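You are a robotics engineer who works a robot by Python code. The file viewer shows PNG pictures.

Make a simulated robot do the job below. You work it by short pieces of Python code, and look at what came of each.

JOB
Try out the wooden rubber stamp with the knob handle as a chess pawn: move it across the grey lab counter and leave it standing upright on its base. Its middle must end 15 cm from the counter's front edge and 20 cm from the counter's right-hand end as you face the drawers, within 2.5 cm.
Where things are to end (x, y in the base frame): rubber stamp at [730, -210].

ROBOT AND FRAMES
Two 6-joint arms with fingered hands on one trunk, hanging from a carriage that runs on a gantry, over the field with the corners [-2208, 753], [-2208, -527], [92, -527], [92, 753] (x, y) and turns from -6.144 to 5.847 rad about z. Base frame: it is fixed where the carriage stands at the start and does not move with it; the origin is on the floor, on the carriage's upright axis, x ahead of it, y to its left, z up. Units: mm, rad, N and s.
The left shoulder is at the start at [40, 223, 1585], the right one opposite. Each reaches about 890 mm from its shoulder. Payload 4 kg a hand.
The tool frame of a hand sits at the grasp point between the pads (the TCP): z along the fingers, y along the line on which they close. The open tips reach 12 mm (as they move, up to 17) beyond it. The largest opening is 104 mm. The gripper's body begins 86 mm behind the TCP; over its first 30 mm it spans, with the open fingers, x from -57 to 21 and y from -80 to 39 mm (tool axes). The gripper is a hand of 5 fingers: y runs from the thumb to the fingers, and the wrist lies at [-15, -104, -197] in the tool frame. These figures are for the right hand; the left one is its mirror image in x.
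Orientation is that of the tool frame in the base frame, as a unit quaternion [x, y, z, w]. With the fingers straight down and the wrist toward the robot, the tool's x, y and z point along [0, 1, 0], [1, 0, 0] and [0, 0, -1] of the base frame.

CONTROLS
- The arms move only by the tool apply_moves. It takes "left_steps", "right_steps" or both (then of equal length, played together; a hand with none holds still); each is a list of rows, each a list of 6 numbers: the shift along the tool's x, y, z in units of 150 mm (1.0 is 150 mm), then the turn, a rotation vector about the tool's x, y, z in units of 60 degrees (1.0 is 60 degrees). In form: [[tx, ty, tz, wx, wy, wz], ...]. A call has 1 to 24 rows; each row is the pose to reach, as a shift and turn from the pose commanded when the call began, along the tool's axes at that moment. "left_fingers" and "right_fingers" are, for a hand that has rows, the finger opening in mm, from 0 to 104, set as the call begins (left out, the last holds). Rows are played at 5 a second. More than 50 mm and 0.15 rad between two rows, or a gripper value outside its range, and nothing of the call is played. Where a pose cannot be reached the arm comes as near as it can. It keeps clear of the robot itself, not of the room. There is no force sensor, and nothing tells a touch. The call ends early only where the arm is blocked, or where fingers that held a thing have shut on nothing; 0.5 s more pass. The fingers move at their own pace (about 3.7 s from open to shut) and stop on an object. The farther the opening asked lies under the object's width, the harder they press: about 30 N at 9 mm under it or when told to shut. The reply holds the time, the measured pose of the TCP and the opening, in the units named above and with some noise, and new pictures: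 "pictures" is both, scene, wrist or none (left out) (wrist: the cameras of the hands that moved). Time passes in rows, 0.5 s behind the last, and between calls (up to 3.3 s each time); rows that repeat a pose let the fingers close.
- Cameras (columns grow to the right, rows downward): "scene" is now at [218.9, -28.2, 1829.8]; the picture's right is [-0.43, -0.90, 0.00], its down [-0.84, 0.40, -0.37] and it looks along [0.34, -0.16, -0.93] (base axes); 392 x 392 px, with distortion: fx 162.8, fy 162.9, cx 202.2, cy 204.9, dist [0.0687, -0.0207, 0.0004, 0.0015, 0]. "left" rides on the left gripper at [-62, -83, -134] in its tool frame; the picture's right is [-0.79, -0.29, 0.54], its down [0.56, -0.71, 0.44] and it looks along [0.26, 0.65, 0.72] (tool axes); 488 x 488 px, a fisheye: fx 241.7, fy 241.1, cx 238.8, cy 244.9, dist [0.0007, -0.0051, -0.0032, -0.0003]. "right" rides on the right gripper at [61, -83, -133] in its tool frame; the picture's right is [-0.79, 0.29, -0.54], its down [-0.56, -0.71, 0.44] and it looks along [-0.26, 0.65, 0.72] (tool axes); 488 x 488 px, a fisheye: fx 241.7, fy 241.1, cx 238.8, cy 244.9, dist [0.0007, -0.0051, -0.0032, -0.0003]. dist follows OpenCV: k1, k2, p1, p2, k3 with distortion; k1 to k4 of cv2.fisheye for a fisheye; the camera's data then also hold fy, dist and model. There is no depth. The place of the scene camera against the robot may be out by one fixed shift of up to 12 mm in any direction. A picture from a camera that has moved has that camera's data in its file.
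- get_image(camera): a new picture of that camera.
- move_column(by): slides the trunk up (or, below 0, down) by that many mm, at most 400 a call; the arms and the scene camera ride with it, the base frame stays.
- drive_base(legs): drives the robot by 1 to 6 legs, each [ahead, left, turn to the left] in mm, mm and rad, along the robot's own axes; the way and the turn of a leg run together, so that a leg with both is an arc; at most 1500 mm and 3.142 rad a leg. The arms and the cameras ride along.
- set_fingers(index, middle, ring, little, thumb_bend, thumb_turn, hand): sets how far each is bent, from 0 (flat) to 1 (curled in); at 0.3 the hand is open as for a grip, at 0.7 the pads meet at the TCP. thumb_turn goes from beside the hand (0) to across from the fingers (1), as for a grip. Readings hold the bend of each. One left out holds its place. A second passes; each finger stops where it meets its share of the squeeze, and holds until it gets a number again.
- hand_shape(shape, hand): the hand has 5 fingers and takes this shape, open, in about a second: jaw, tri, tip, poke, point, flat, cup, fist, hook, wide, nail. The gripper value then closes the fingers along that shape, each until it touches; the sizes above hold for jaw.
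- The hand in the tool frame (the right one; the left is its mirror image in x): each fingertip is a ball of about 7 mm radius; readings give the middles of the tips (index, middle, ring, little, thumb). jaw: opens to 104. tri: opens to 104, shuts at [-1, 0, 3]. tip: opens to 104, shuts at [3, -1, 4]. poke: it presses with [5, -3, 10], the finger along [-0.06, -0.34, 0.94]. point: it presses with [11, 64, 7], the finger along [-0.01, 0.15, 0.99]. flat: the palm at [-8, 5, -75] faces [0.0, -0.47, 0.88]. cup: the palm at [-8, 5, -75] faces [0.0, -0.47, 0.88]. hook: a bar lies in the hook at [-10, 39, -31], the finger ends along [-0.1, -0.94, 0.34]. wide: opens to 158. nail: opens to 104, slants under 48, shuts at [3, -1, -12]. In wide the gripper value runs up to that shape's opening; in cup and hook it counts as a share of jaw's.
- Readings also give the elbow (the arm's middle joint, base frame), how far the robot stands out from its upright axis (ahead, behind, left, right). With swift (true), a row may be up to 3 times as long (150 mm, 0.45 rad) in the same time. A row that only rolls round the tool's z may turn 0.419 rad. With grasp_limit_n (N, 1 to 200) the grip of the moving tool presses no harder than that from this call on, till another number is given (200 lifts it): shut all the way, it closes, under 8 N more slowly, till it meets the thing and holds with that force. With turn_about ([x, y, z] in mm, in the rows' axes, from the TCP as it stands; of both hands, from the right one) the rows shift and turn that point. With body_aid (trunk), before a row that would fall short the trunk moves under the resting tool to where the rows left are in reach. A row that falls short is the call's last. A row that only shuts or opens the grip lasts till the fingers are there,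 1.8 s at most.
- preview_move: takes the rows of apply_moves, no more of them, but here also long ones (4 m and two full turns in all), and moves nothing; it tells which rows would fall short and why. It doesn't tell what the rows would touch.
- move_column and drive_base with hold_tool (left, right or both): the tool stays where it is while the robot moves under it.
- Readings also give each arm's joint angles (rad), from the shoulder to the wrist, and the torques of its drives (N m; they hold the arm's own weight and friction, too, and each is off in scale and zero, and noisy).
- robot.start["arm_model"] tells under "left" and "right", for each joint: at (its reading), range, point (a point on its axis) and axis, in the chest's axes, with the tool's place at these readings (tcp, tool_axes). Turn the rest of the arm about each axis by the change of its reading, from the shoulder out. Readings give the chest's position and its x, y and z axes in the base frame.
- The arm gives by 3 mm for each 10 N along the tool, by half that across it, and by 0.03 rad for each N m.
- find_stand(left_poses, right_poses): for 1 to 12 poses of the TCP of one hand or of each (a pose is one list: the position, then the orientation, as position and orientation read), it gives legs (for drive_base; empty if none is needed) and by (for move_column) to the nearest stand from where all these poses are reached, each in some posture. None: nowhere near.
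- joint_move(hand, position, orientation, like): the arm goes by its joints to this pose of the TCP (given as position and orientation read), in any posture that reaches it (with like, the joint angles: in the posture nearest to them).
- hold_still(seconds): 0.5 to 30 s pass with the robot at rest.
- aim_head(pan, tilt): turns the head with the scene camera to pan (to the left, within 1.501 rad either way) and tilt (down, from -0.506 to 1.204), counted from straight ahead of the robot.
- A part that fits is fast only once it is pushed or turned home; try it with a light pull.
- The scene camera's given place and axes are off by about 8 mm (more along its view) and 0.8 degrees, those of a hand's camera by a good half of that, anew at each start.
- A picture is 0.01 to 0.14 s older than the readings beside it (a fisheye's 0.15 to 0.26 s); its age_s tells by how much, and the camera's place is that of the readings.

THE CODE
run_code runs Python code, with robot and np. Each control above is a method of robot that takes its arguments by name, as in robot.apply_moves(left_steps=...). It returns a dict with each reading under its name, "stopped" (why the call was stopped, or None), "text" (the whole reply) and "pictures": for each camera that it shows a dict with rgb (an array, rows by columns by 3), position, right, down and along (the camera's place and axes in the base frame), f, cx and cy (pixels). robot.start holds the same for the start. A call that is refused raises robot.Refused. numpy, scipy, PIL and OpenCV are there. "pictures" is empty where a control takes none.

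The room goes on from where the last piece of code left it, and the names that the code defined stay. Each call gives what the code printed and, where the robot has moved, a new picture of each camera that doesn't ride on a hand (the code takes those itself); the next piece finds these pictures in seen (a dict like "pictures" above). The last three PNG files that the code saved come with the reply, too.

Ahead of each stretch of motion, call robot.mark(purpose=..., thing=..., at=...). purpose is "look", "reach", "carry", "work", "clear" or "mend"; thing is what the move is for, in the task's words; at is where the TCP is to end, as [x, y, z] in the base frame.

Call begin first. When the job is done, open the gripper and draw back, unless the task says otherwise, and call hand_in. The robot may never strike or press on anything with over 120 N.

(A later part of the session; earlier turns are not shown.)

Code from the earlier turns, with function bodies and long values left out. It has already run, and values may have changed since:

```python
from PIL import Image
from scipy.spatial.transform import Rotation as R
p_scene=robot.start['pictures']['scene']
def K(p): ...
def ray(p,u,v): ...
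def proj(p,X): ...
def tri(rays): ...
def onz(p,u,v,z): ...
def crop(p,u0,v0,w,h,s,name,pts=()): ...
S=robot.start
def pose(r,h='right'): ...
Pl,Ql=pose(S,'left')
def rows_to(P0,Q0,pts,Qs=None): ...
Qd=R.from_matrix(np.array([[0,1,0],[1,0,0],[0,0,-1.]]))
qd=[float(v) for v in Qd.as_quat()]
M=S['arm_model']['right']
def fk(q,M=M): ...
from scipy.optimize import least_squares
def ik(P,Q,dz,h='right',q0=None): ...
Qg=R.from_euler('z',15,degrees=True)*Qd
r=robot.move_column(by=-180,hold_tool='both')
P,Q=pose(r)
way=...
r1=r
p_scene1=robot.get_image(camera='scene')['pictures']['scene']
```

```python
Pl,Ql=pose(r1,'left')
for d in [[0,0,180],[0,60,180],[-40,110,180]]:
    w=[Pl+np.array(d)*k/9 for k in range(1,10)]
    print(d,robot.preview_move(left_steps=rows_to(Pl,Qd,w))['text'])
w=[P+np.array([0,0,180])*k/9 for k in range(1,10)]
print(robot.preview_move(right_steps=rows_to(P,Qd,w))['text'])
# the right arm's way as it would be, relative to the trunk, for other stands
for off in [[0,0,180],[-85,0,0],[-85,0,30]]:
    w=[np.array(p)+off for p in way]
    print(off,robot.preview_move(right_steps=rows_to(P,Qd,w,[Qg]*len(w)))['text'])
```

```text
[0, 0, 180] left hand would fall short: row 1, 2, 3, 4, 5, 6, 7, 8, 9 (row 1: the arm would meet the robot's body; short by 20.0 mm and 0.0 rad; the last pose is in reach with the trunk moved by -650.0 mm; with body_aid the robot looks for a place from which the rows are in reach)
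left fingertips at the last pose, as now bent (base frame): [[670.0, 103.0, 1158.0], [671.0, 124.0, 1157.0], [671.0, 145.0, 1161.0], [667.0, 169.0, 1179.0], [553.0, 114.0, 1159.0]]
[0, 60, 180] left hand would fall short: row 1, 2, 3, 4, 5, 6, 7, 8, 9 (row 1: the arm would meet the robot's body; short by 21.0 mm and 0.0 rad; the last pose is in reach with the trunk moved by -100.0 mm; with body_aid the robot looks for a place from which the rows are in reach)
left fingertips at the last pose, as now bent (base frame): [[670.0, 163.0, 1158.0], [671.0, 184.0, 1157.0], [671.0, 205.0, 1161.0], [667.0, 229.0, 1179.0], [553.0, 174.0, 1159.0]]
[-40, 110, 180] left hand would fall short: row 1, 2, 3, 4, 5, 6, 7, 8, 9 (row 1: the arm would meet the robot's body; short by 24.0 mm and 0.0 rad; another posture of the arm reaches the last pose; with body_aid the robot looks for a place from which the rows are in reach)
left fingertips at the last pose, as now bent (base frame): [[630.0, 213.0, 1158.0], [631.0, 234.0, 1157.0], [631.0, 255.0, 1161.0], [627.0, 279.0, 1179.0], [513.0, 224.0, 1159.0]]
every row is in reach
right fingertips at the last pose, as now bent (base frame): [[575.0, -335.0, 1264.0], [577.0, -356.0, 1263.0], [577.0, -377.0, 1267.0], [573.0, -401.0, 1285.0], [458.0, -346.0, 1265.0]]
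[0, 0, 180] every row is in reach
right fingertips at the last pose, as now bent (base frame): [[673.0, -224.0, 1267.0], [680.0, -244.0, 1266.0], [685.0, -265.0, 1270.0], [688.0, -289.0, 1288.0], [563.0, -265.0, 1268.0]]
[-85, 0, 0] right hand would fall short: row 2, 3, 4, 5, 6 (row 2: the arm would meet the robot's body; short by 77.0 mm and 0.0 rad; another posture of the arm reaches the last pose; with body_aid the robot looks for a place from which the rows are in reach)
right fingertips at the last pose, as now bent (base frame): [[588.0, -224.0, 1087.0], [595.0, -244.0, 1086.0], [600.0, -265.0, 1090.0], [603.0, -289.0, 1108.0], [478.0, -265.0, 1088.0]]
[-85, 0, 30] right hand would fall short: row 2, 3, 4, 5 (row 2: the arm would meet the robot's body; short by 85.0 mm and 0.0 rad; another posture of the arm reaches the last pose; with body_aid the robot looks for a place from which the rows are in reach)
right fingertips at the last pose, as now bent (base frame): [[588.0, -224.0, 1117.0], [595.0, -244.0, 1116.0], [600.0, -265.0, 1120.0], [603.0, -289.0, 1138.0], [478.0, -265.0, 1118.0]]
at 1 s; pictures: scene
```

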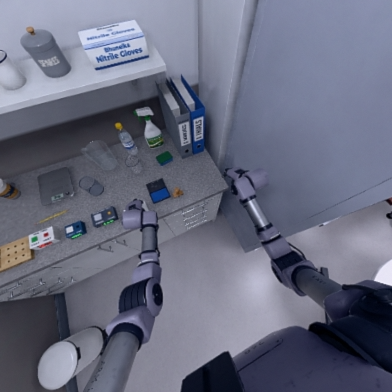

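```python
print('button',tri([ray(p_left,126.5,305),ray(p_scene,109.2,212.5)]),'display',tri([ray(p_left,133,341),ray(p_scene,108,222)]))
def stand(a,th):
    return np.array([a*np.sin(th)/th,a*(1-np.cos(th))/th,0]),R.from_euler('z',th)
for a,th in [(80,0.14),(80,0.18)]:
    t,Rz=stand(a,th)
    print(a,th,'right',(t+Rz.apply(P)).round(),'left tips',[(t+Rz.apply(Pl+Ql.apply(f))).round().tolist() for f in S['left_fingertips']])
    Qg=Rz*Qd
    wy=[[664,-102,1030],[668,-100,960],[668,-100,1000],[730,-210,1000],[735,-210,955],[730,-210,1040],[660,-220,1090]]
    w=[Rz.inv().apply(np.array(p)-t) for p in wy]
    print(robot.preview_move(right_steps=rows_to(P,Qd,w))['text'])
    for p in w: print('   ',ik(p,Qd,0))
crop(p_scene1,60,170,110,80,10,'a.png')
```

```text
button (array([730.25655858, 317.94154409, 932.11352214]), [3.7, 3.7]) display (array([689.73682243, 347.88189389, 903.96012466]), [5.2, 5.2])
80 0.14 right [ 640. -265. 1087.] left tips [[728.0, 201.0, 979.0], [726.0, 221.0, 978.0], [723.0, 242.0, 981.0], [716.0, 265.0, 999.0], [610.0, 194.0, 980.0]]
every row is in reach
right fingertips at the last pose, as now bent (base frame): [[601.0, -293.0, 1087.0], [602.0, -314.0, 1086.0], [602.0, -335.0, 1090.0], [598.0, -359.0, 1108.0], [484.0, -304.0, 1088.0]]
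    (array([ 0.24, -0.18,  0.  ,  1.3 , -0.21, -0.9 ,  0.06]), 0.0, array([ 149., -161., 1263.]))
    (array([ 0.3 , -0.15,  0.  ,  0.97, -0.24, -0.64,  0.15]), 0.0, array([ 171., -170., 1270.]))
    (array([ 0.26, -0.17,  0.  ,  1.16, -0.22, -0.79,  0.09]), 0.0, array([ 158., -165., 1266.]))
    (array([ 0.44,  0.06,  0.  ,  0.93,  0.09, -0.73, -0.05]), 0.0, array([ 215., -244., 1288.]))
    (array([ 0.57,  0.06,  0.  ,  0.56,  0.12, -0.49, -0.1 ]), 0.0, array([ 252., -242., 1313.]))
    (array([ 0.41,  0.07,  0.  ,  1.12,  0.08, -0.88, -0.04]), 0.0, array([ 204., -246., 1282.]))
    (array([ 0.18,  0.09,  0.  ,  1.6 ,  0.09, -1.13,  0.  ]), 0.0, array([ 130., -255., 1253.]))
80 0.18 right [ 650. -240. 1087.] left tips [[719.0, 228.0, 979.0], [717.0, 248.0, 978.0], [713.0, 269.0, 981.0], [705.0, 292.0, 999.0], [602.0, 217.0, 980.0]]
every row is in reach
right fingertips at the last pose, as now bent (base frame): [[589.0, -316.0, 1087.0], [590.0, -337.0, 1086.0], [590.0, -358.0, 1090.0], [586.0, -382.0, 1108.0], [472.0, -327.0, 1088.0]]
    (array([ 0.21, -0.13,  0.  ,  1.35, -0.15, -0.92,  0.04]), 0.0, array([ 141., -177., 1258.]))
    (array([ 0.27, -0.11,  0.  ,  1.03, -0.17, -0.66,  0.09]), 0.0, array([ 161., -184., 1264.]))
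    (array([ 0.24, -0.12,  0.  ,  1.22, -0.16, -0.81,  0.06]), 0.0, array([ 149., -180., 1260.]))
    (array([ 0.4 ,  0.11,  0.  ,  0.99,  0.16, -0.76, -0.09]), 0.0, array([ 202., -261., 1283.]))
    (array([ 0.52,  0.1 ,  0.  ,  0.66,  0.2 , -0.54, -0.16]), 0.0, array([ 236., -258., 1303.]))
    (array([ 0.37,  0.12,  0.  ,  1.17,  0.15, -0.9 , -0.06]), 0.0, array([ 192., -265., 1278.]))
    (array([ 0.14,  0.16,  0.  ,  1.64,  0.16, -1.13,  0.01]), 0.0, array([ 117., -278., 1253.]))
at 1 s; pictures: scene, a.png
```

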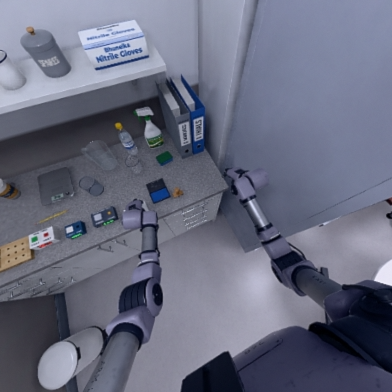

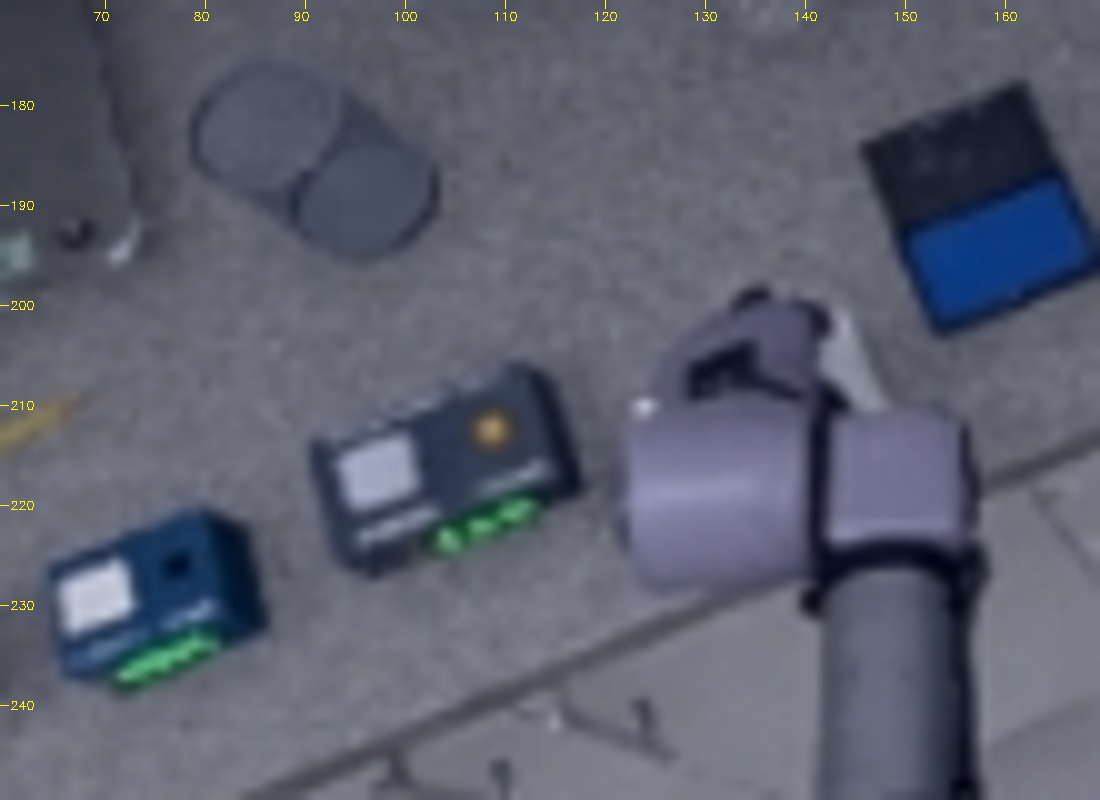

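```python
robot.mark(purpose='reach',thing='wooden rubber stamp',at=[668,-100,967])
r2=robot.drive_base(legs=[[82,0,0.15]])
print(r2['text'])
p_left2=robot.get_image(camera='left')['pictures']['left']
p_right2=robot.get_image(camera='right')['pictures']['right']
p_scene2=r2['pictures']['scene']
Image.fromarray(p_scene2['rgb']).resize((1176,1176),Image.LANCZOS).save('s0.png')
Image.fromarray(p_left2['rgb']).resize((976,976),Image.LANCZOS).save('l.png')
Image.fromarray(p_right2['rgb']).resize((976,976),Image.LANCZOS).save('r.png')
```

```text
t: 1.8
left_position: [671.2, 210.0, 981.5]
left_orientation: [0.653, 0.757, 0.0, 0.0]
left_grip_width: 103.6
left_shape: jaw
left_bend: [0.3, 0.3, 0.3, 0.3, 0.3, 0.98]
left_fingertips: [[-10.8, 57.7, 2.5], [9.8, 59.1, 3.7], [30.5, 58.7, 0.0], [55.0, 55.1, -17.9], [-0.4, -59.5, 1.8]]
left_joint angles: [0.476, -0.257, 0.0, 0.703, -0.473, -0.581, 0.361]
left_joint torques: [18.34, -6.25, 0.42, 5.64, -0.86, 0.97, 0.05]
left_elbow: [282.9, 169.5, 1303.9]
right_position: [645.3, -258.9, 1087.5]
right_orientation: [0.653, 0.758, -0.001, 0.0]
right_grip_width: 103.7
right_shape: jaw
right_bend: [0.3, 0.3, 0.3, 0.3, 0.3, 0.98]
right_fingertips: [[10.5, 57.6, 2.7], [-9.9, 58.7, 4.6], [-30.5, 59.5, 0.9], [-54.4, 55.0, -17.8], [0.1, -59.2, 2.1]]
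right_joint angles: [0.098, 0.22, 0.0, 1.669, 0.209, -1.119, 0.023]
right_joint torques: [10.88, 7.35, 0.86, 6.77, -0.78, 0.7, 0.03]
right_elbow: [229.6, -274.0, 1255.5]
trunk travel left (down, up): [-758.0, 42.0]
robot x, y, heading: [84.5, 3.3, 0.146]
stands out: [688.0, 94.0, 291.0, 408.0]
chest position: [82.4, 6.1, 1585.0]
chest axes: [[0.9889, 0.1483, 0.0002], [-0.1483, 0.9889, 0.0], [-0.0002, -0.0001, 1.0]]
head pan, tilt: [-0.447, 1.187]
at 2 s; pictures: scene, s0.png, l.png, r.png
```

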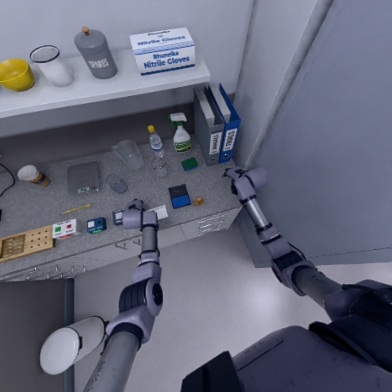

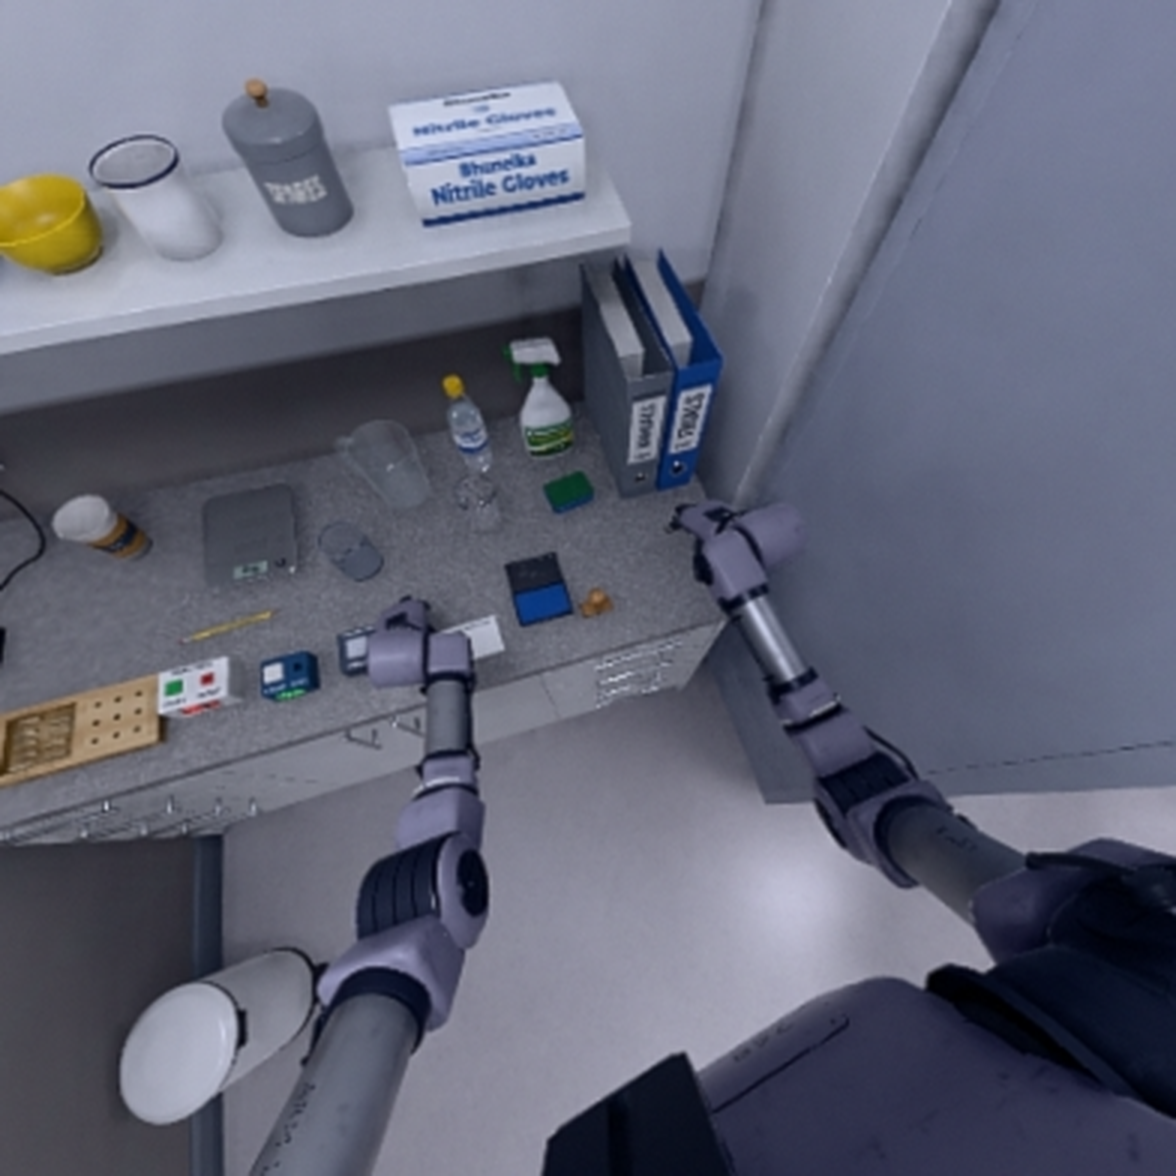

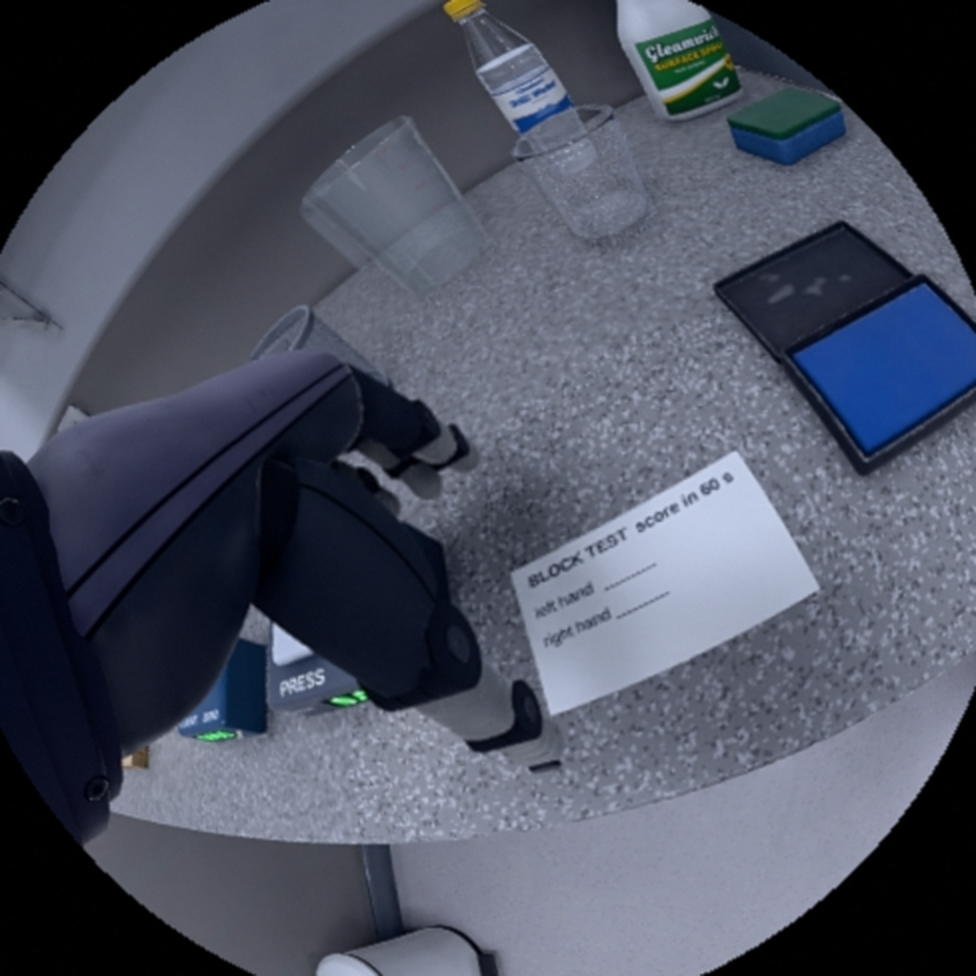

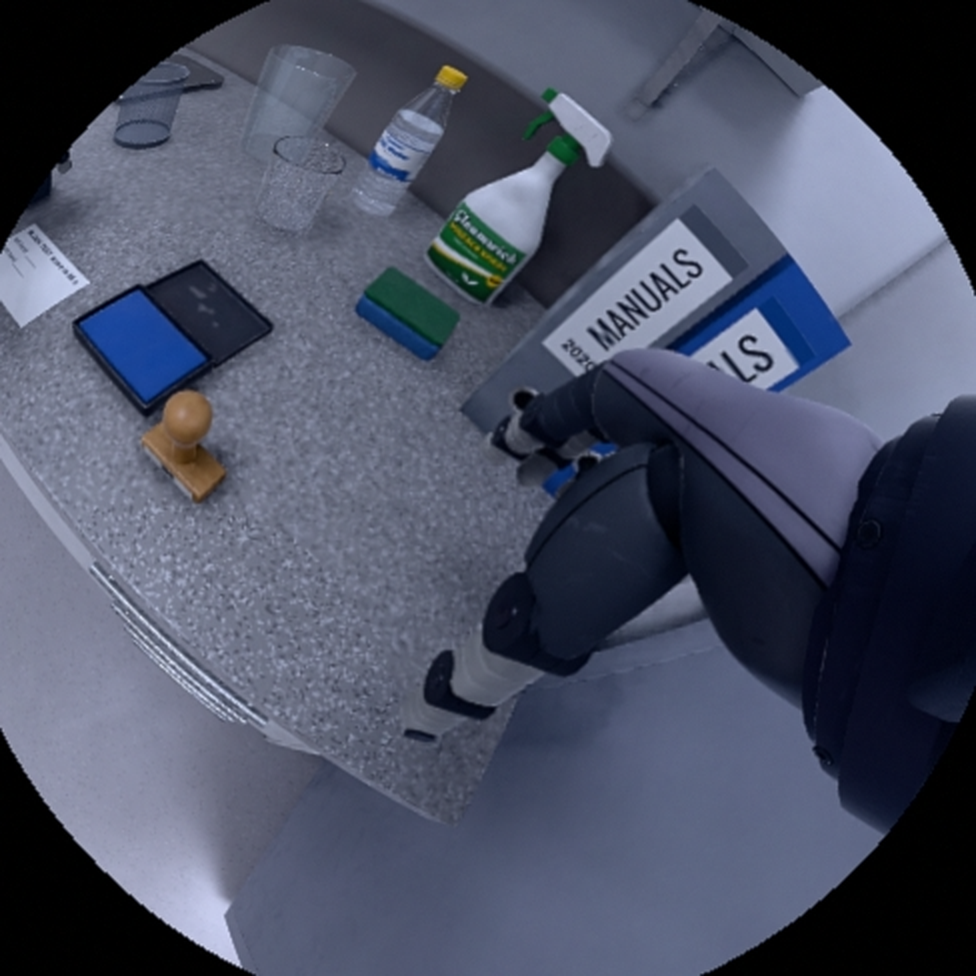

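```python
print(tri([ray(p_right,96.2,132.3),ray(p_right2,93.6,207.5)]),tri([ray(p_left,413.8,111),ray(p_right2,93.6,207.5)]))
P,Q=pose(r2)
Qg=R.from_euler('z',0.1488)*Qd
print((Qg.inv()*Q).as_rotvec())
def ease(n): 
    s=np.arange(1,n+1)/n; return s*s*(3-2*s)
def bez(ps,n):
    ps=[np.array(p,float) for p in ps];out=[]
    for s in ease(n):
        q=ps
        while len(q)>1: q=[a+(b-a)*s for a,b in zip(q[:-1],q[1:])]
        out.append(q[0])
    return out
pre=np.array([667,-102,1022.])
path=bez([P,[664,-125,1080],pre],9)
rows=rows_to(P,Qg,path)
pv=robot.preview_move(right_steps=rows)['text'];print(pv)
if pv.startswith('every'):
    robot.mark(purpose='reach',thing='wooden rubber stamp',at=[668,-101,967])
    robot.hand_shape(shape='tri',hand='right')
    r3=robot.apply_moves(right_steps=rows,right_fingers=60)
    print(r3['text'])
    p_right3=robot.get_image(camera='right')['pictures']['right']
    Image.fromarray(p_right3['rgb']).resize((976,976),Image.LANCZOS).save('r.png')
```

```text
(array([683.09635593, -93.43415467, 966.52644305]), [0.0, 0.0]) (array([673.11898217, -99.83262691, 974.30751194]), [5.7, 5.7])
[ 0.00151468 -0.00130455  0.0002432 ]
every row is in reach
right fingertips at the last pose, as now bent (base frame): [[723.0, -83.0, 1019.0], [727.0, -104.0, 1018.0], [730.0, -124.0, 1022.0], [730.0, -149.0, 1040.0], [609.0, -111.0, 1020.0]]
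t: 5.2
left_position: [671.4, 210.0, 981.3]
left_orientation: [0.653, 0.757, 0.0, 0.0]
left_grip_width: 103.6
left_shape: jaw
left_bend: [0.3, 0.3, 0.3, 0.3, 0.3, 0.98]
left_fingertips: [[-10.8, 57.7, 2.5], [9.8, 59.1, 3.7], [30.5, 58.7, 0.0], [55.0, 55.1, -17.9], [-0.4, -59.5, 1.8]]
left_joint angles: [0.476, -0.257, 0.0, 0.703, -0.475, -0.581, 0.361]
left_joint torques: [17.88, -5.63, 0.6, 5.75, -0.79, 1.05, 0.01]
left_elbow: [279.8, 169.8, 1300.0]
right_position: [667.8, -101.2, 1021.5]
right_orientation: [0.652, 0.758, -0.001, 0.0]
right_grip_width: 60.2
right_shape: tri
right_bend: [0.47, 0.47, 0.95, 0.96, 0.47, 0.99]
right_fingertips: [[8.6, 37.0, 3.6], [-10.2, 36.1, 3.8], [-26.4, -7.2, -54.4], [-42.6, -10.7, -61.1], [-0.1, -38.3, 2.9]]
right_joint angles: [0.236, -0.168, 0.0, 1.283, -0.201, -0.876, 0.061]
right_joint torques: [12.53, -0.32, 1.14, 7.35, -0.86, 0.68, -0.02]
right_elbow: [254.8, -135.0, 1262.8]
right joints allow a turn about the tool's z of: [0.0, -1.571]
trunk travel left (down, up): [-758.0, 42.0]
robot x, y, heading: [84.9, 3.3, 0.146]
stands out: [688.0, 94.0, 291.0, 287.0]
chest position: [82.7, 6.1, 1584.9]
chest axes: [[0.9889, 0.1486, 0.0], [-0.1486, 0.9889, 0.0], [0.0, 0.0, 1.0]]
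head pan, tilt: [-0.447, 1.187]
at 5 s; pictures: scene, r.png
```

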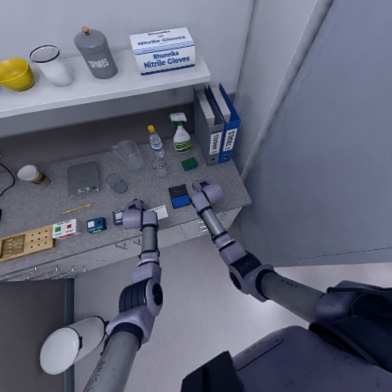

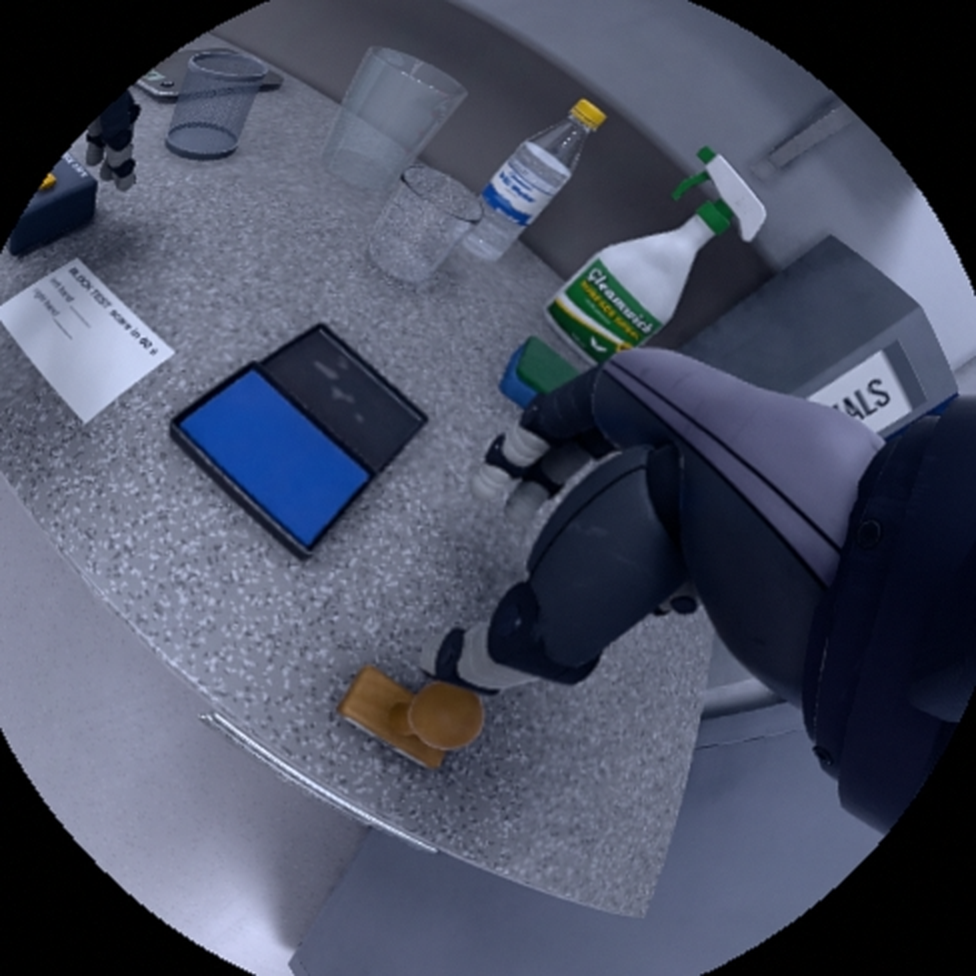

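```python
P3,Q3=pose(r3)
uv=[proj(p_right3,P3+Q3.apply(t)) for t in r3['right_fingertips']]
print(np.round(uv,1))
crop(p_right3,150,220,140,175,6,'a.png',uv)
crop(p_right2,0,100,150,160,7,'b.png')
crop(p_right3,0,110,230,180,5,'c.png')
```

```text
[[240.4 251.9]
 [258.4 265.6]
 [324.  299.5]
 [349.4 313.3]
 [218.  345.9]]
at 5 s; pictures: a.png, b.png, c.png
```

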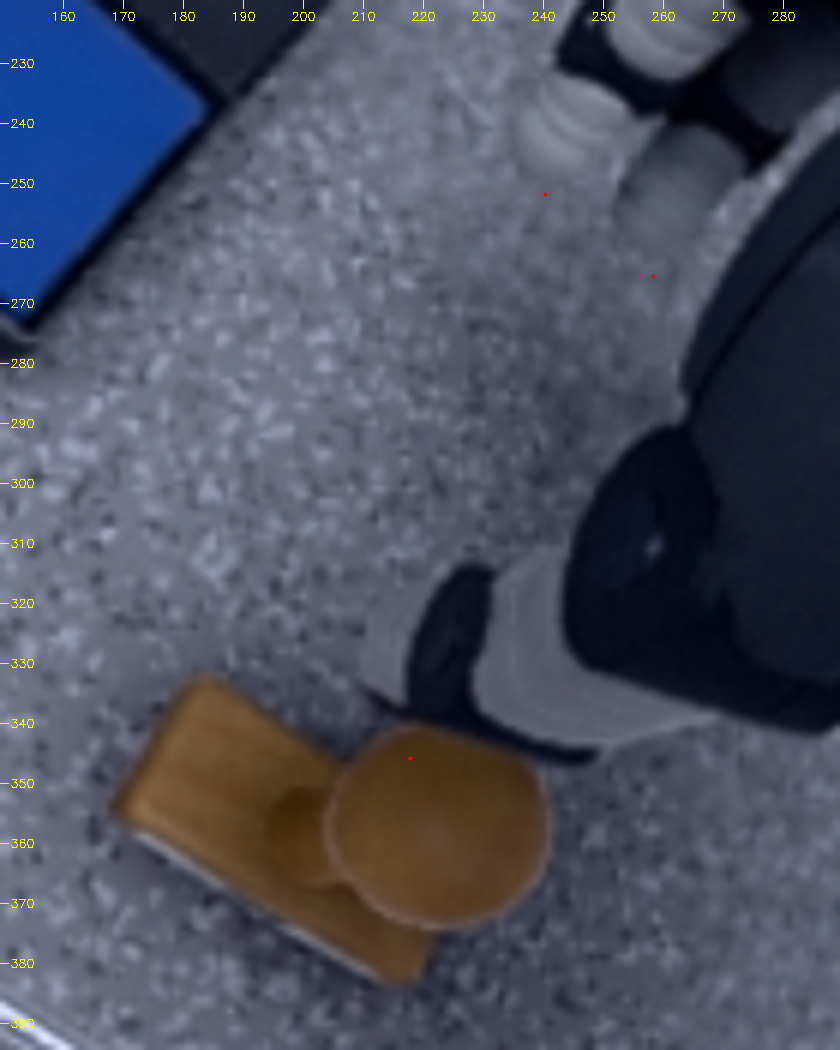

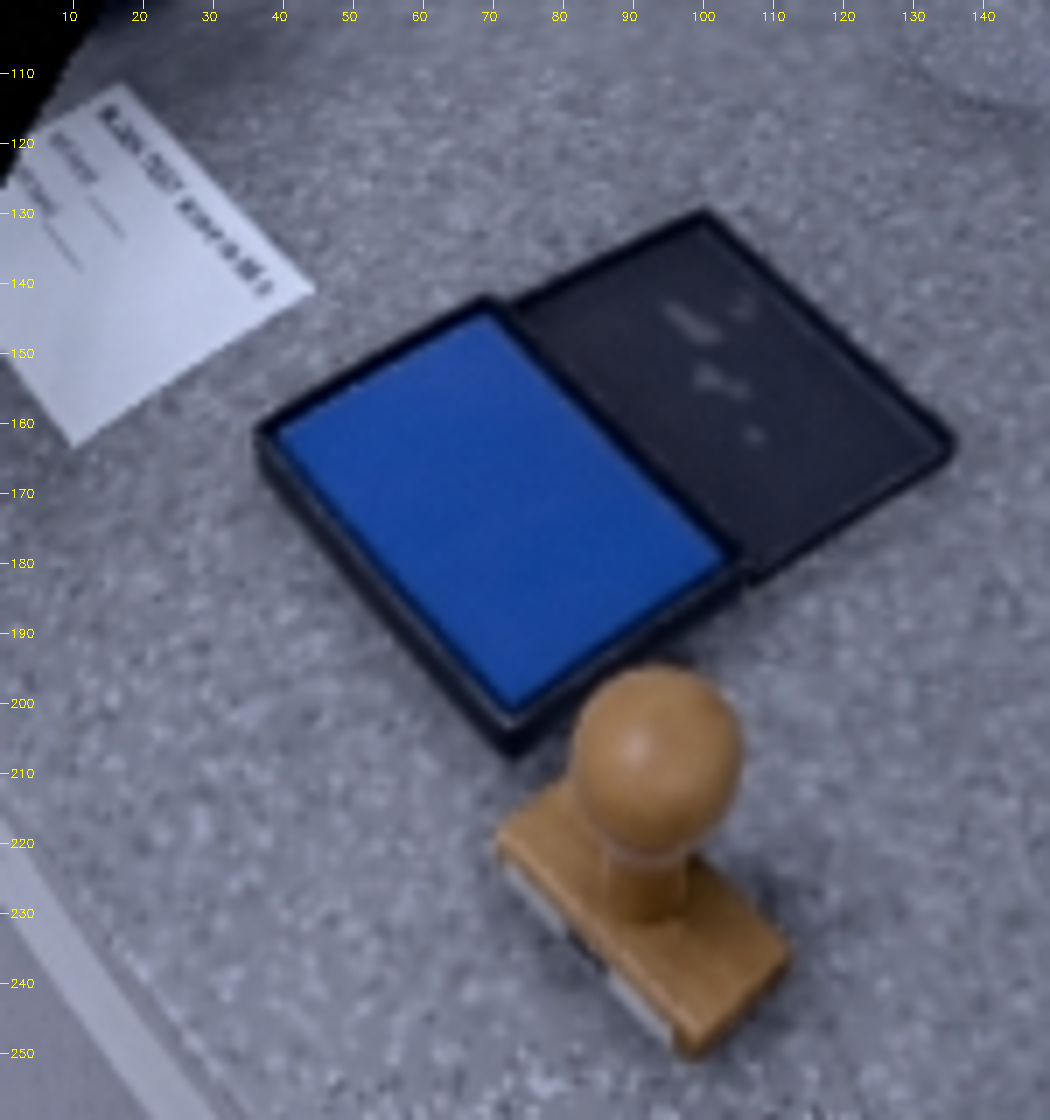

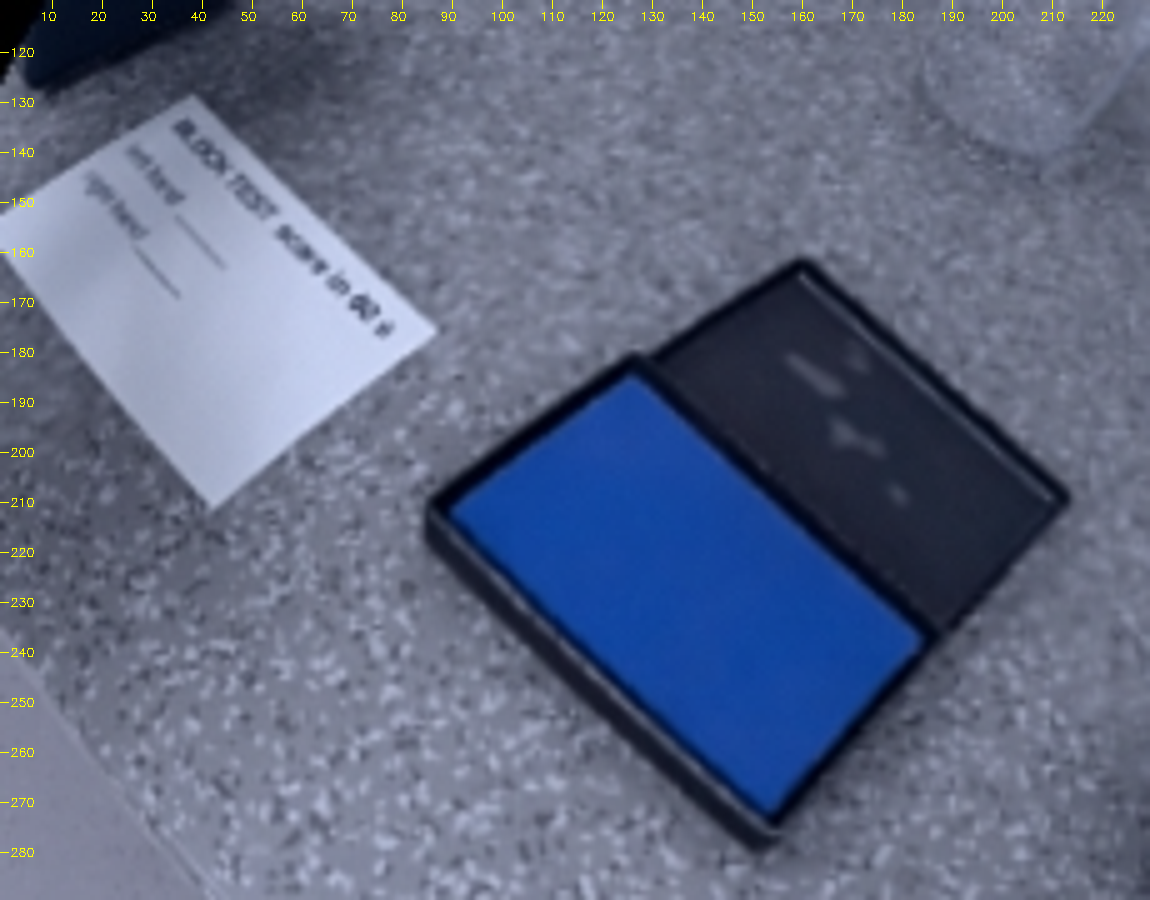

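```python
views={'r0':(p_right,0),'r2':(p_right2,0),'r3':(p_right3,0),'l0':(p_left,1),'l2':(p_left2,1)}
obs={
'knob':dict(l0=(413.8,111),r0=(96.2,132.3),r2=(93.6,207.3),r3=(222.5,357)),
'blueFR':dict(l0=(379.5,169),r0=(75.5,138),r2=(72.7,201.2),r3=(153.6,273),l2=None),
'blueFL':dict(l0=(302,223.5),r0=(44.3,116.7),r2=(39,161.3),r3=(89.3,211.8),l2=(434,227.5)),
'blueBL':dict(l0=(278,187),r0=(67.5,102.5),r2=(69,144),r3=(126.3,184),l2=(395,177)),
'blueBR':dict(l0=(344.5,141.3),r2=(103,178.5),r3=(184.3,237.3),l2=(461,140)),
'paperFR':dict(l0=(284.8,282),r0=(18.2,120.5),r2=(10,163.5),r3=(42.3,211.6),l2=(409.5,295)),
'paperBR':dict(l0=(256,231.3),r0=(45.3,103.3),r2=(44.5,141),r3=(87.3,175.6),l2=(368,225)),
'paperBL':dict(r2=(17,111.3),r3=(38,128.4),l2=(254.7,286.5)),
'cap':dict(l0=(161,50.5),r0=(190,14.5),r2=(225.5,38.5),r3=(294,56.5)),
'tFL':dict(l0=(409,168),r0=(75,149.5),r2=(70.5,219),r3=(169.5,355)),
'tFR':dict(l0=(442,141.5),r0=(98.5,167.5),r2=(98.5,249),r3=(218.5,384)),
'tBL':dict(l0=(390,154.5),r0=(86,141.5),r3=(184.5,331.5)),
'corner':dict(r0=(218,304.3),r2=(227.5,412),r3=(322.5,458)),
}
P0,Q0=pose(S);Pl0,Ql0=pose(S,'left')
known=[('r0',P0+Q0.apply(S['right_fingertips'][1]),(265.3,236.5)),('r0',P0+Q0.apply(S['right_fingertips'][0]),(248.7,223.5)),('r0',P0+Q0.apply(S['right_fingertips'][4]),(210.5,356.5)),
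('r3',P3+Q3.apply(r3['right_fingertips'][0]),(242.7,242.3)),('r3',P3+Q3.apply(r3['right_fingertips'][1]),(259.7,255.5)),('r3',P3+Q3.apply(r3['right_fingertips'][4]),(221,328.5)),
('l0',Pl0+Ql0.apply(S['left_fingertips'][1]),(213,242)),('l0',Pl0+Ql0.apply(S['left_fingertips'][0]),(231.7,228)),('l0',Pl0+Ql0.apply(S['left_fingertips'][4]),(271,372.5))]
def corr(p,c,dp=0):
    A=np.array([p['right'],p['down'],p['along']]).T
    B=A@R.from_rotvec(c[3:]).as_matrix()
    q=dict(p);q['position']=p['position']+A@c[:3]+dp;q['right'],q['down'],q['along']=B.T
    return q
names=list(obs);vn=list(views)
X0=[tri([ray(views[v][0],*u) for v,u in obs[n].items() if u])[0] for n in names]
def res(x):
    C=x[:12].reshape(2,6);D=x[12:12+3*len(vn)].reshape(-1,3);X=x[12+3*len(vn):].reshape(-1,3)
    V={k:corr(p,C[i],D[vn.index(k)]) for k,(p,i) in views.items()}
    e=[(proj(V[v],X[j])-u)/0.7 for j,n in enumerate(names) for v,u in obs[n].items() if u]
    e+=[(proj(corr(views[v][0],C[views[v][1]]),Xk)-u)/1.5 for v,Xk,u in known]
    e+=[C[:,:3].ravel()/4,C[:,3:].ravel()/0.008,D.ravel()/0.7]
    return np.concatenate(e)
s=least_squares(res,np.r_[np.zeros(12+3*len(vn)),np.ravel(X0)],loss='soft_l1',x_scale='jac')
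C=s.x[:12].reshape(2,6);print(C.round(3),np.sqrt(np.mean(s.fun**2)))
XX=dict(zip(names,s.x[12+3*len(vn):].reshape(-1,3)))
for n in names: print(n,XX[n].round(1))
pc=corr(p_right3,C[0]);print('knob dia',np.linalg.norm(XX['knob']-pc['position'])*np.arccos(ray(pc,203.5,357)[1]@ray(pc,241.3,357)[1]))
for v,Xk,u in known: print((proj(corr(views[v][0],C[views[v][1]]),Xk)-u).round(1))
```

```text
[[-1.4570e+00  1.1564e+01 -5.2880e+00  1.7000e-02 -3.0000e-03  6.0000e-03]
 [-3.5120e+00 -1.1330e+00 -1.1653e+01  4.0000e-03  1.5000e-02 -6.0000e-03]] 9.725793470923291
knob [ 657.8 -107.5  988.8]
blueFR [669.1 -53.  938.3]
blueFL [670.1  45.7 936.5]
blueBL [731.1  45.5 938.7]
blueBR [728.8 -50.6 943.2]
paperFR [634.1  91.1 922.4]
paperBR [708.1  94.2 924.9]
paperBL [704.  220.7 922.1]
cap [1070.4   44.5 1128.5]
tFL [646.6 -77.7 941.2]
tFR [ 643.8 -135.3  944.6]
tBL [673.1 -78.4 940.7]
corner [ 590.7 -404.5  894.8]
knob dia 29.23263150515961
[ 0.3 -0.2]
[-0.2 -0.8]
[0.1 1.9]
[ 0.1 -0.9]
[ 0.7 -0.5]
[0.6 1.9]
[0.9 5.3]
[-0.3  6.9]
[-1.2 -2.6]
at 5 s; pictures: none, as the robot has not moved
```

```python
print(s.status,s.nfev,s.message)
D=s.x[12:12+3*len(vn)].reshape(-1,3);print(D.round(1))
V={k:corr(p,C[i],D[vn.index(k)]) for k,(p,i) in views.items()}
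for n in names: print(n,{v:(proj(V[v],XX[n])-u).round(1).tolist() for v,u in obs[n].items() if u})
for k,(p,i) in views.items(): print(k,{a:b for a,b in p.items() if a in('position','right','down','along','age_s')})
for n in names:
    rs=[ray(views[v][0],*u) for v,u in obs[n].items() if u and v[0]=='r']
    print(n,tri(rs))
```

```text
2 24 `ftol` termination condition is satisfied.
[[ 1.1 -0.3  0.5]
 [-3.5 -0.1 -0.4]
 [ 0.1  2.4 -0.6]
 [-0.7 -0.2  4.2]
 [ 0.8 -0.1 -0.3]]
knob {'l0': [3.7, -0.1], 'r0': [0.7, -0.7], 'r2': [-0.0, 2.0], 'r3': [-0.5, -46.0]}
blueFR {'l0': [-0.9, 0.5], 'r0': [-0.1, -0.4], 'r2': [-0.4, -0.4], 'r3': [5.6, 6.1]}
blueFL {'l0': [0.3, 0.2], 'r0': [-0.4, -1.5], 'r2': [-0.8, -0.0], 'r3': [0.0, 1.9], 'l2': [-1.0, -0.9]}
blueBL {'l0': [-1.1, 1.4], 'r0': [0.4, -0.5], 'r2': [0.1, -0.5], 'r3': [3.1, 0.2], 'l2': [1.1, 0.5]}
blueBR {'l0': [-2.4, 0.3], 'r2': [-0.2, -1.8], 'r3': [6.9, 1.1], 'l2': [0.3, 0.5]}
paperFR {'l0': [-0.0, -0.6], 'r0': [-0.5, 0.4], 'r2': [-0.6, -0.1], 'r3': [-2.5, 1.6], 'l2': [-0.5, -1.2]}
paperBR {'l0': [-0.5, -0.1], 'r0': [0.3, -0.1], 'r2': [-0.2, -0.3], 'r3': [0.3, 0.5], 'l2': [0.1, 0.3]}
paperBL {'r2': [0.4, 0.6], 'r3': [-0.3, -0.4], 'l2': [0.0, -0.0]}
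cap {'l0': [-0.2, 0.3], 'r0': [-0.1, 0.9], 'r2': [-0.3, 0.5], 'r3': [4.6, -0.8]}
tFL {'l0': [0.7, -0.6], 'r0': [0.3, 0.0], 'r2': [0.1, 1.8], 'r3': [-2.5, -43.0]}
tFR {'l0': [1.9, -0.5], 'r0': [0.7, -0.4], 'r2': [0.0, 2.4], 'r3': [-3.1, -33.9]}
tBL {'l0': [2.4, -0.5], 'r0': [0.9, 0.9], 'r3': [-2.2, -39.3]}
corner {'r0': [-1.6, 1.1], 'r2': [0.4, -2.3], 'r3': [0.5, 0.2]}
r0 {'position': array([ 434.9, -284.7, 1220.8]), 'right': array([ 0.2908, -0.7881,  0.5425]), 'down': array([-0.7052, -0.5597, -0.4352]), 'along': array([ 0.6467, -0.2561, -0.7185]), 'age_s': 0.239}
r2 {'position': array([ 555.5, -210.9, 1221.5]), 'right': array([ 0.4029, -0.7362,  0.5436]), 'down': array([-0.6151, -0.6577, -0.4349]), 'along': array([ 0.6778, -0.1592, -0.7179]), 'age_s': 0.242}
r3 {'position': array([ 578. ,  -52.9, 1154.8]), 'right': array([ 0.4011, -0.7385,  0.5421]), 'down': array([-0.6152, -0.6556, -0.4379]), 'along': array([ 0.6787, -0.1579, -0.7172]), 'age_s': 0.238}
l0 {'position': array([ 529.7,   51.9, 1113.8]), 'right': array([-0.2884, -0.7882, -0.5437]), 'down': array([-0.7049,  0.5591, -0.4364]), 'along': array([ 0.648 ,  0.2574, -0.7168]), 'age_s': 0.225}
l2 {'position': array([ 598.3,  136.1, 1114.7]), 'right': array([-0.1679, -0.824 , -0.5411]), 'down': array([-0.7806,  0.4464, -0.4375]), 'along': array([ 0.602 ,  0.3489, -0.7181]), 'age_s': 0.228}
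knob (array([ 643.54817248, -120.19056697, 1010.36224421]), [5.0, 16.2, 14.4])
blueFR (array([687.60247231, -44.36526951, 922.05925407]), [0.2, 0.7, 0.5])
blueFL (array([689.51128306,  57.02174283, 918.51414049]), [1.7, 2.5, 1.1])
blueBL (array([749.89208796,  55.54866609, 922.90308006]), [0.8, 1.7, 1.0])
blueBR (array([748.23421551, -43.64054362, 925.05056117]), [1.5, 1.5])
paperFR (array([649.86660882,  98.63433593, 911.28282537]), [1.0, 1.2, 1.0])
paperBR (array([726.17412649, 104.60862963, 910.04152732]), [1.3, 1.2, 0.9])
paperBL (array([716.14929403, 221.4803455 , 918.45373066]), [1.1, 1.1])
cap (array([1104.47564417,   55.35042464, 1117.10961585]), [1.0, 2.3, 2.4])
tFL (array([631.24572043, -96.29946238, 973.07333678]), [5.8, 16.5, 13.9])
tFR (array([ 632.55138149, -144.57241417,  970.39934175]), [5.6, 15.6, 12.5])
tBL (array([647.27808584, -98.56097972, 968.84703061]), [5.9, 5.9])
corner (array([ 596.90301806, -404.04480744,  900.51965258]), [0.5, 0.7, 0.2])
at 5 s; pictures: none, as the robot has not moved
```

```python
new={}
for n in ['knob','tFL','tFR','tBL']: new[n]=obs[n].pop('r3')
X0=[tri([ray(views[v][0],*u) for v,u in obs[n].items() if u])[0] for n in names]
s=least_squares(res,np.r_[np.zeros(12+3*len(vn)),np.ravel(X0)],loss='soft_l1',x_scale='jac')
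C=s.x[:12].reshape(2,6);np.set_printoptions(suppress=True);print(C.round(3),np.sqrt(np.mean(s.fun**2)))
print(s.x[12:12+3*len(vn)].reshape(-1,3).round(1))
XX=dict(zip(names,s.x[12+3*len(vn):].reshape(-1,3)))
for n in names: print(n,XX[n].round(1))
for v,Xk,u in known: print((proj(corr(views[v][0],C[views[v][1]]),Xk)-u).round(1),end=' ')
pc=corr(p_right3,C[0]);print()
for n in new: print('now',n,onz(pc,*new[n],XX[n][2]).round(1))
kn=onz(pc,*new['knob'],XX['knob'][2])
print('dia',np.linalg.norm(kn-pc['position'])*np.arccos(ray(pc,203.5,357)[1]@ray(pc,241.3,357)[1]))
p_right3b=robot.get_image(camera='right')['pictures']['right']
p_scene3=robot.get_image(camera='scene')['pictures']['scene']
crop(p_scene2,155,165,100,70,9,'a.png');crop(p_scene3,155,165,100,70,9,'b.png')
crop(p_right3b,150,260,140,140,6,'c.png',[proj(pc,XX[n]) for n in new])
```

```text
[[ -1.943   6.106 -10.421  -0.009   0.001  -0.003]
 [  0.357   2.317   0.41   -0.002  -0.006  -0.003]] 0.5543500405384283
[[ 0.7 -0.4  0.3]
 [-0.7 -0.  -0.9]
 [-0.3  0.4  0.3]
 [ 0.   0.1  0.3]
 [ 0.3 -0.1 -0.3]]
knob [667.5 -97.6 971.1]
blueFR [675.1 -46.3 922.2]
blueFL [674.7  52.9 922.9]
blueBL [737.5  52.7 923.9]
blueBR [736.6 -45.9 924.4]
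paperFR [637.6  98.1 910.5]
paperBR [713.4 101.7 910.9]
paperBL [707.7 228.9 910.8]
cap [1091.6   52.  1115.6]
tFL [653.1 -68.5 924.7]
tFR [ 653.1 -127.2  924.3]
tBL [681.1 -67.7 924.1]
corner [ 581.7 -404.6  907.4]
[-0.5  0.1] [-0.4 -0.2] [ 0.6 -0.4] [-0.2 -0.3] [-0.1 -0.2] [0.7 0.7] [ 0.2 -0.1] [-0.1  0.5] [0.2 0.8] 
now knob [ 630.2 -138.3  971.1]
now tFL [ 615.  -109.   924.7]
now tFR [ 617.6 -170.   924.3]
now tBL [ 644.9 -109.   924.1]
dia 32.468144392059635
at 5 s; pictures: a.png, b.png, c.png
```

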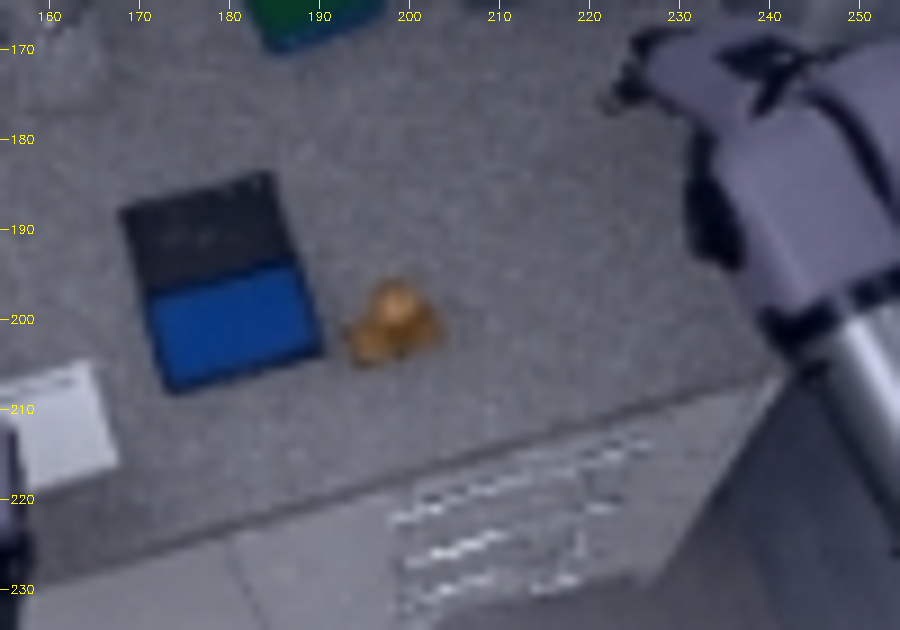

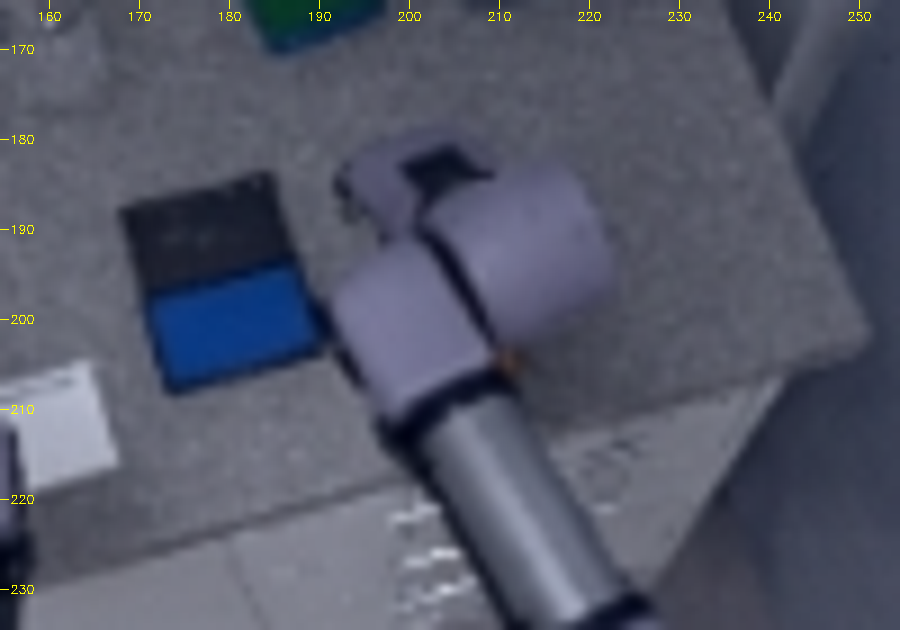

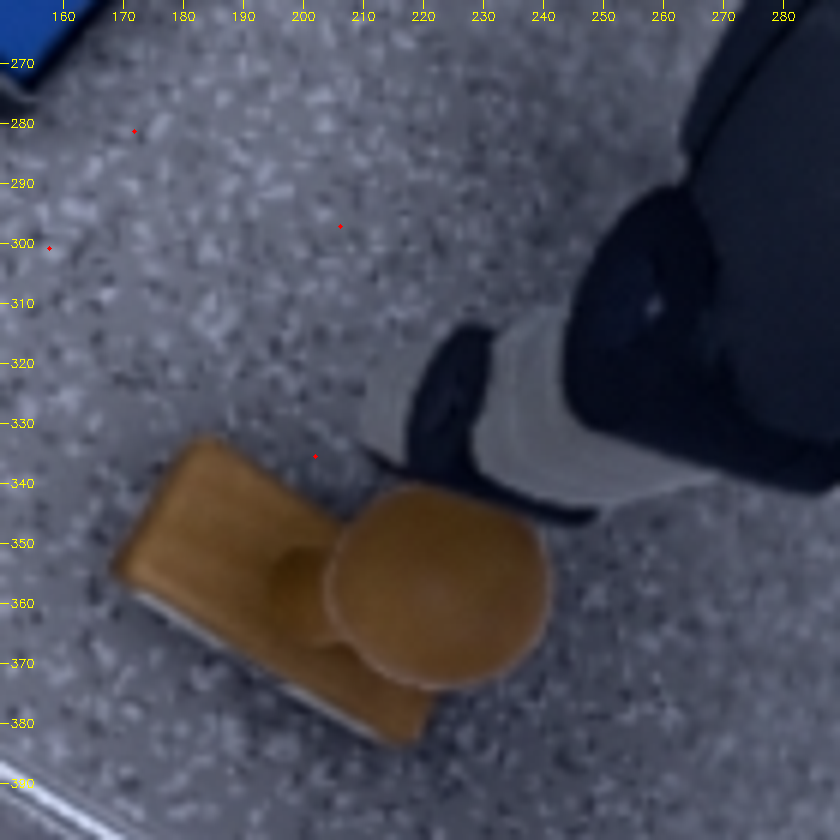

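```python
kn=np.array([630.5,-138.7,971.])
G=kn-Qg.apply([-0.8,-0.6,0])
cur=pre.copy()
pre2=G+[0,0,36]
path=bez([cur,pre2+[4,4,14],pre2],5)
place=np.array([730,-210,971.])+(G-kn)
pv=robot.preview_move(right_steps=rows_to(cur,Qg,path+[G,G+[0,0,25],place+[0,0,25],place-[0,0,3],place+[0,0,60]]))['text'];print(pv)
if pv.startswith('every'):
    robot.mark(purpose='reach',thing='wooden rubber stamp',at=G.round().tolist())
    r4=robot.apply_moves(right_steps=rows_to(cur,Qg,path));cur=pre2.copy()
    print(r4['stopped'],r4['right_position'],r4['right_orientation'],r4['right_grip_width'])
    p_right4=robot.get_image(camera='right')['pictures']['right'];pc4=corr(p_right4,C[0])
    P4,Q4=pose(r4)
    crop(p_right4,130,220,150,150,6,'a.png',[proj(pc4,kn)]+[proj(pc4,onz(pc,*new[n],XX[n][2])) for n in ['tFL','tFR','tBL']]+[proj(pc4,P4+Q4.apply(t)) for t in r4['right_fingertips']])
```

```text
every row is in reach
right fingertips at the last pose, as now bent (base frame): [[766.0, -195.0, 1027.0], [769.0, -214.0, 1027.0], [728.0, -236.0, 1086.0], [727.0, -253.0, 1092.0], [693.0, -215.0, 1028.0]]
None [631.9, -139.1, 1005.9] [0.652, 0.758, -0.001, 0.0] 60.2
at 7 s; pictures: scene, a.png
```

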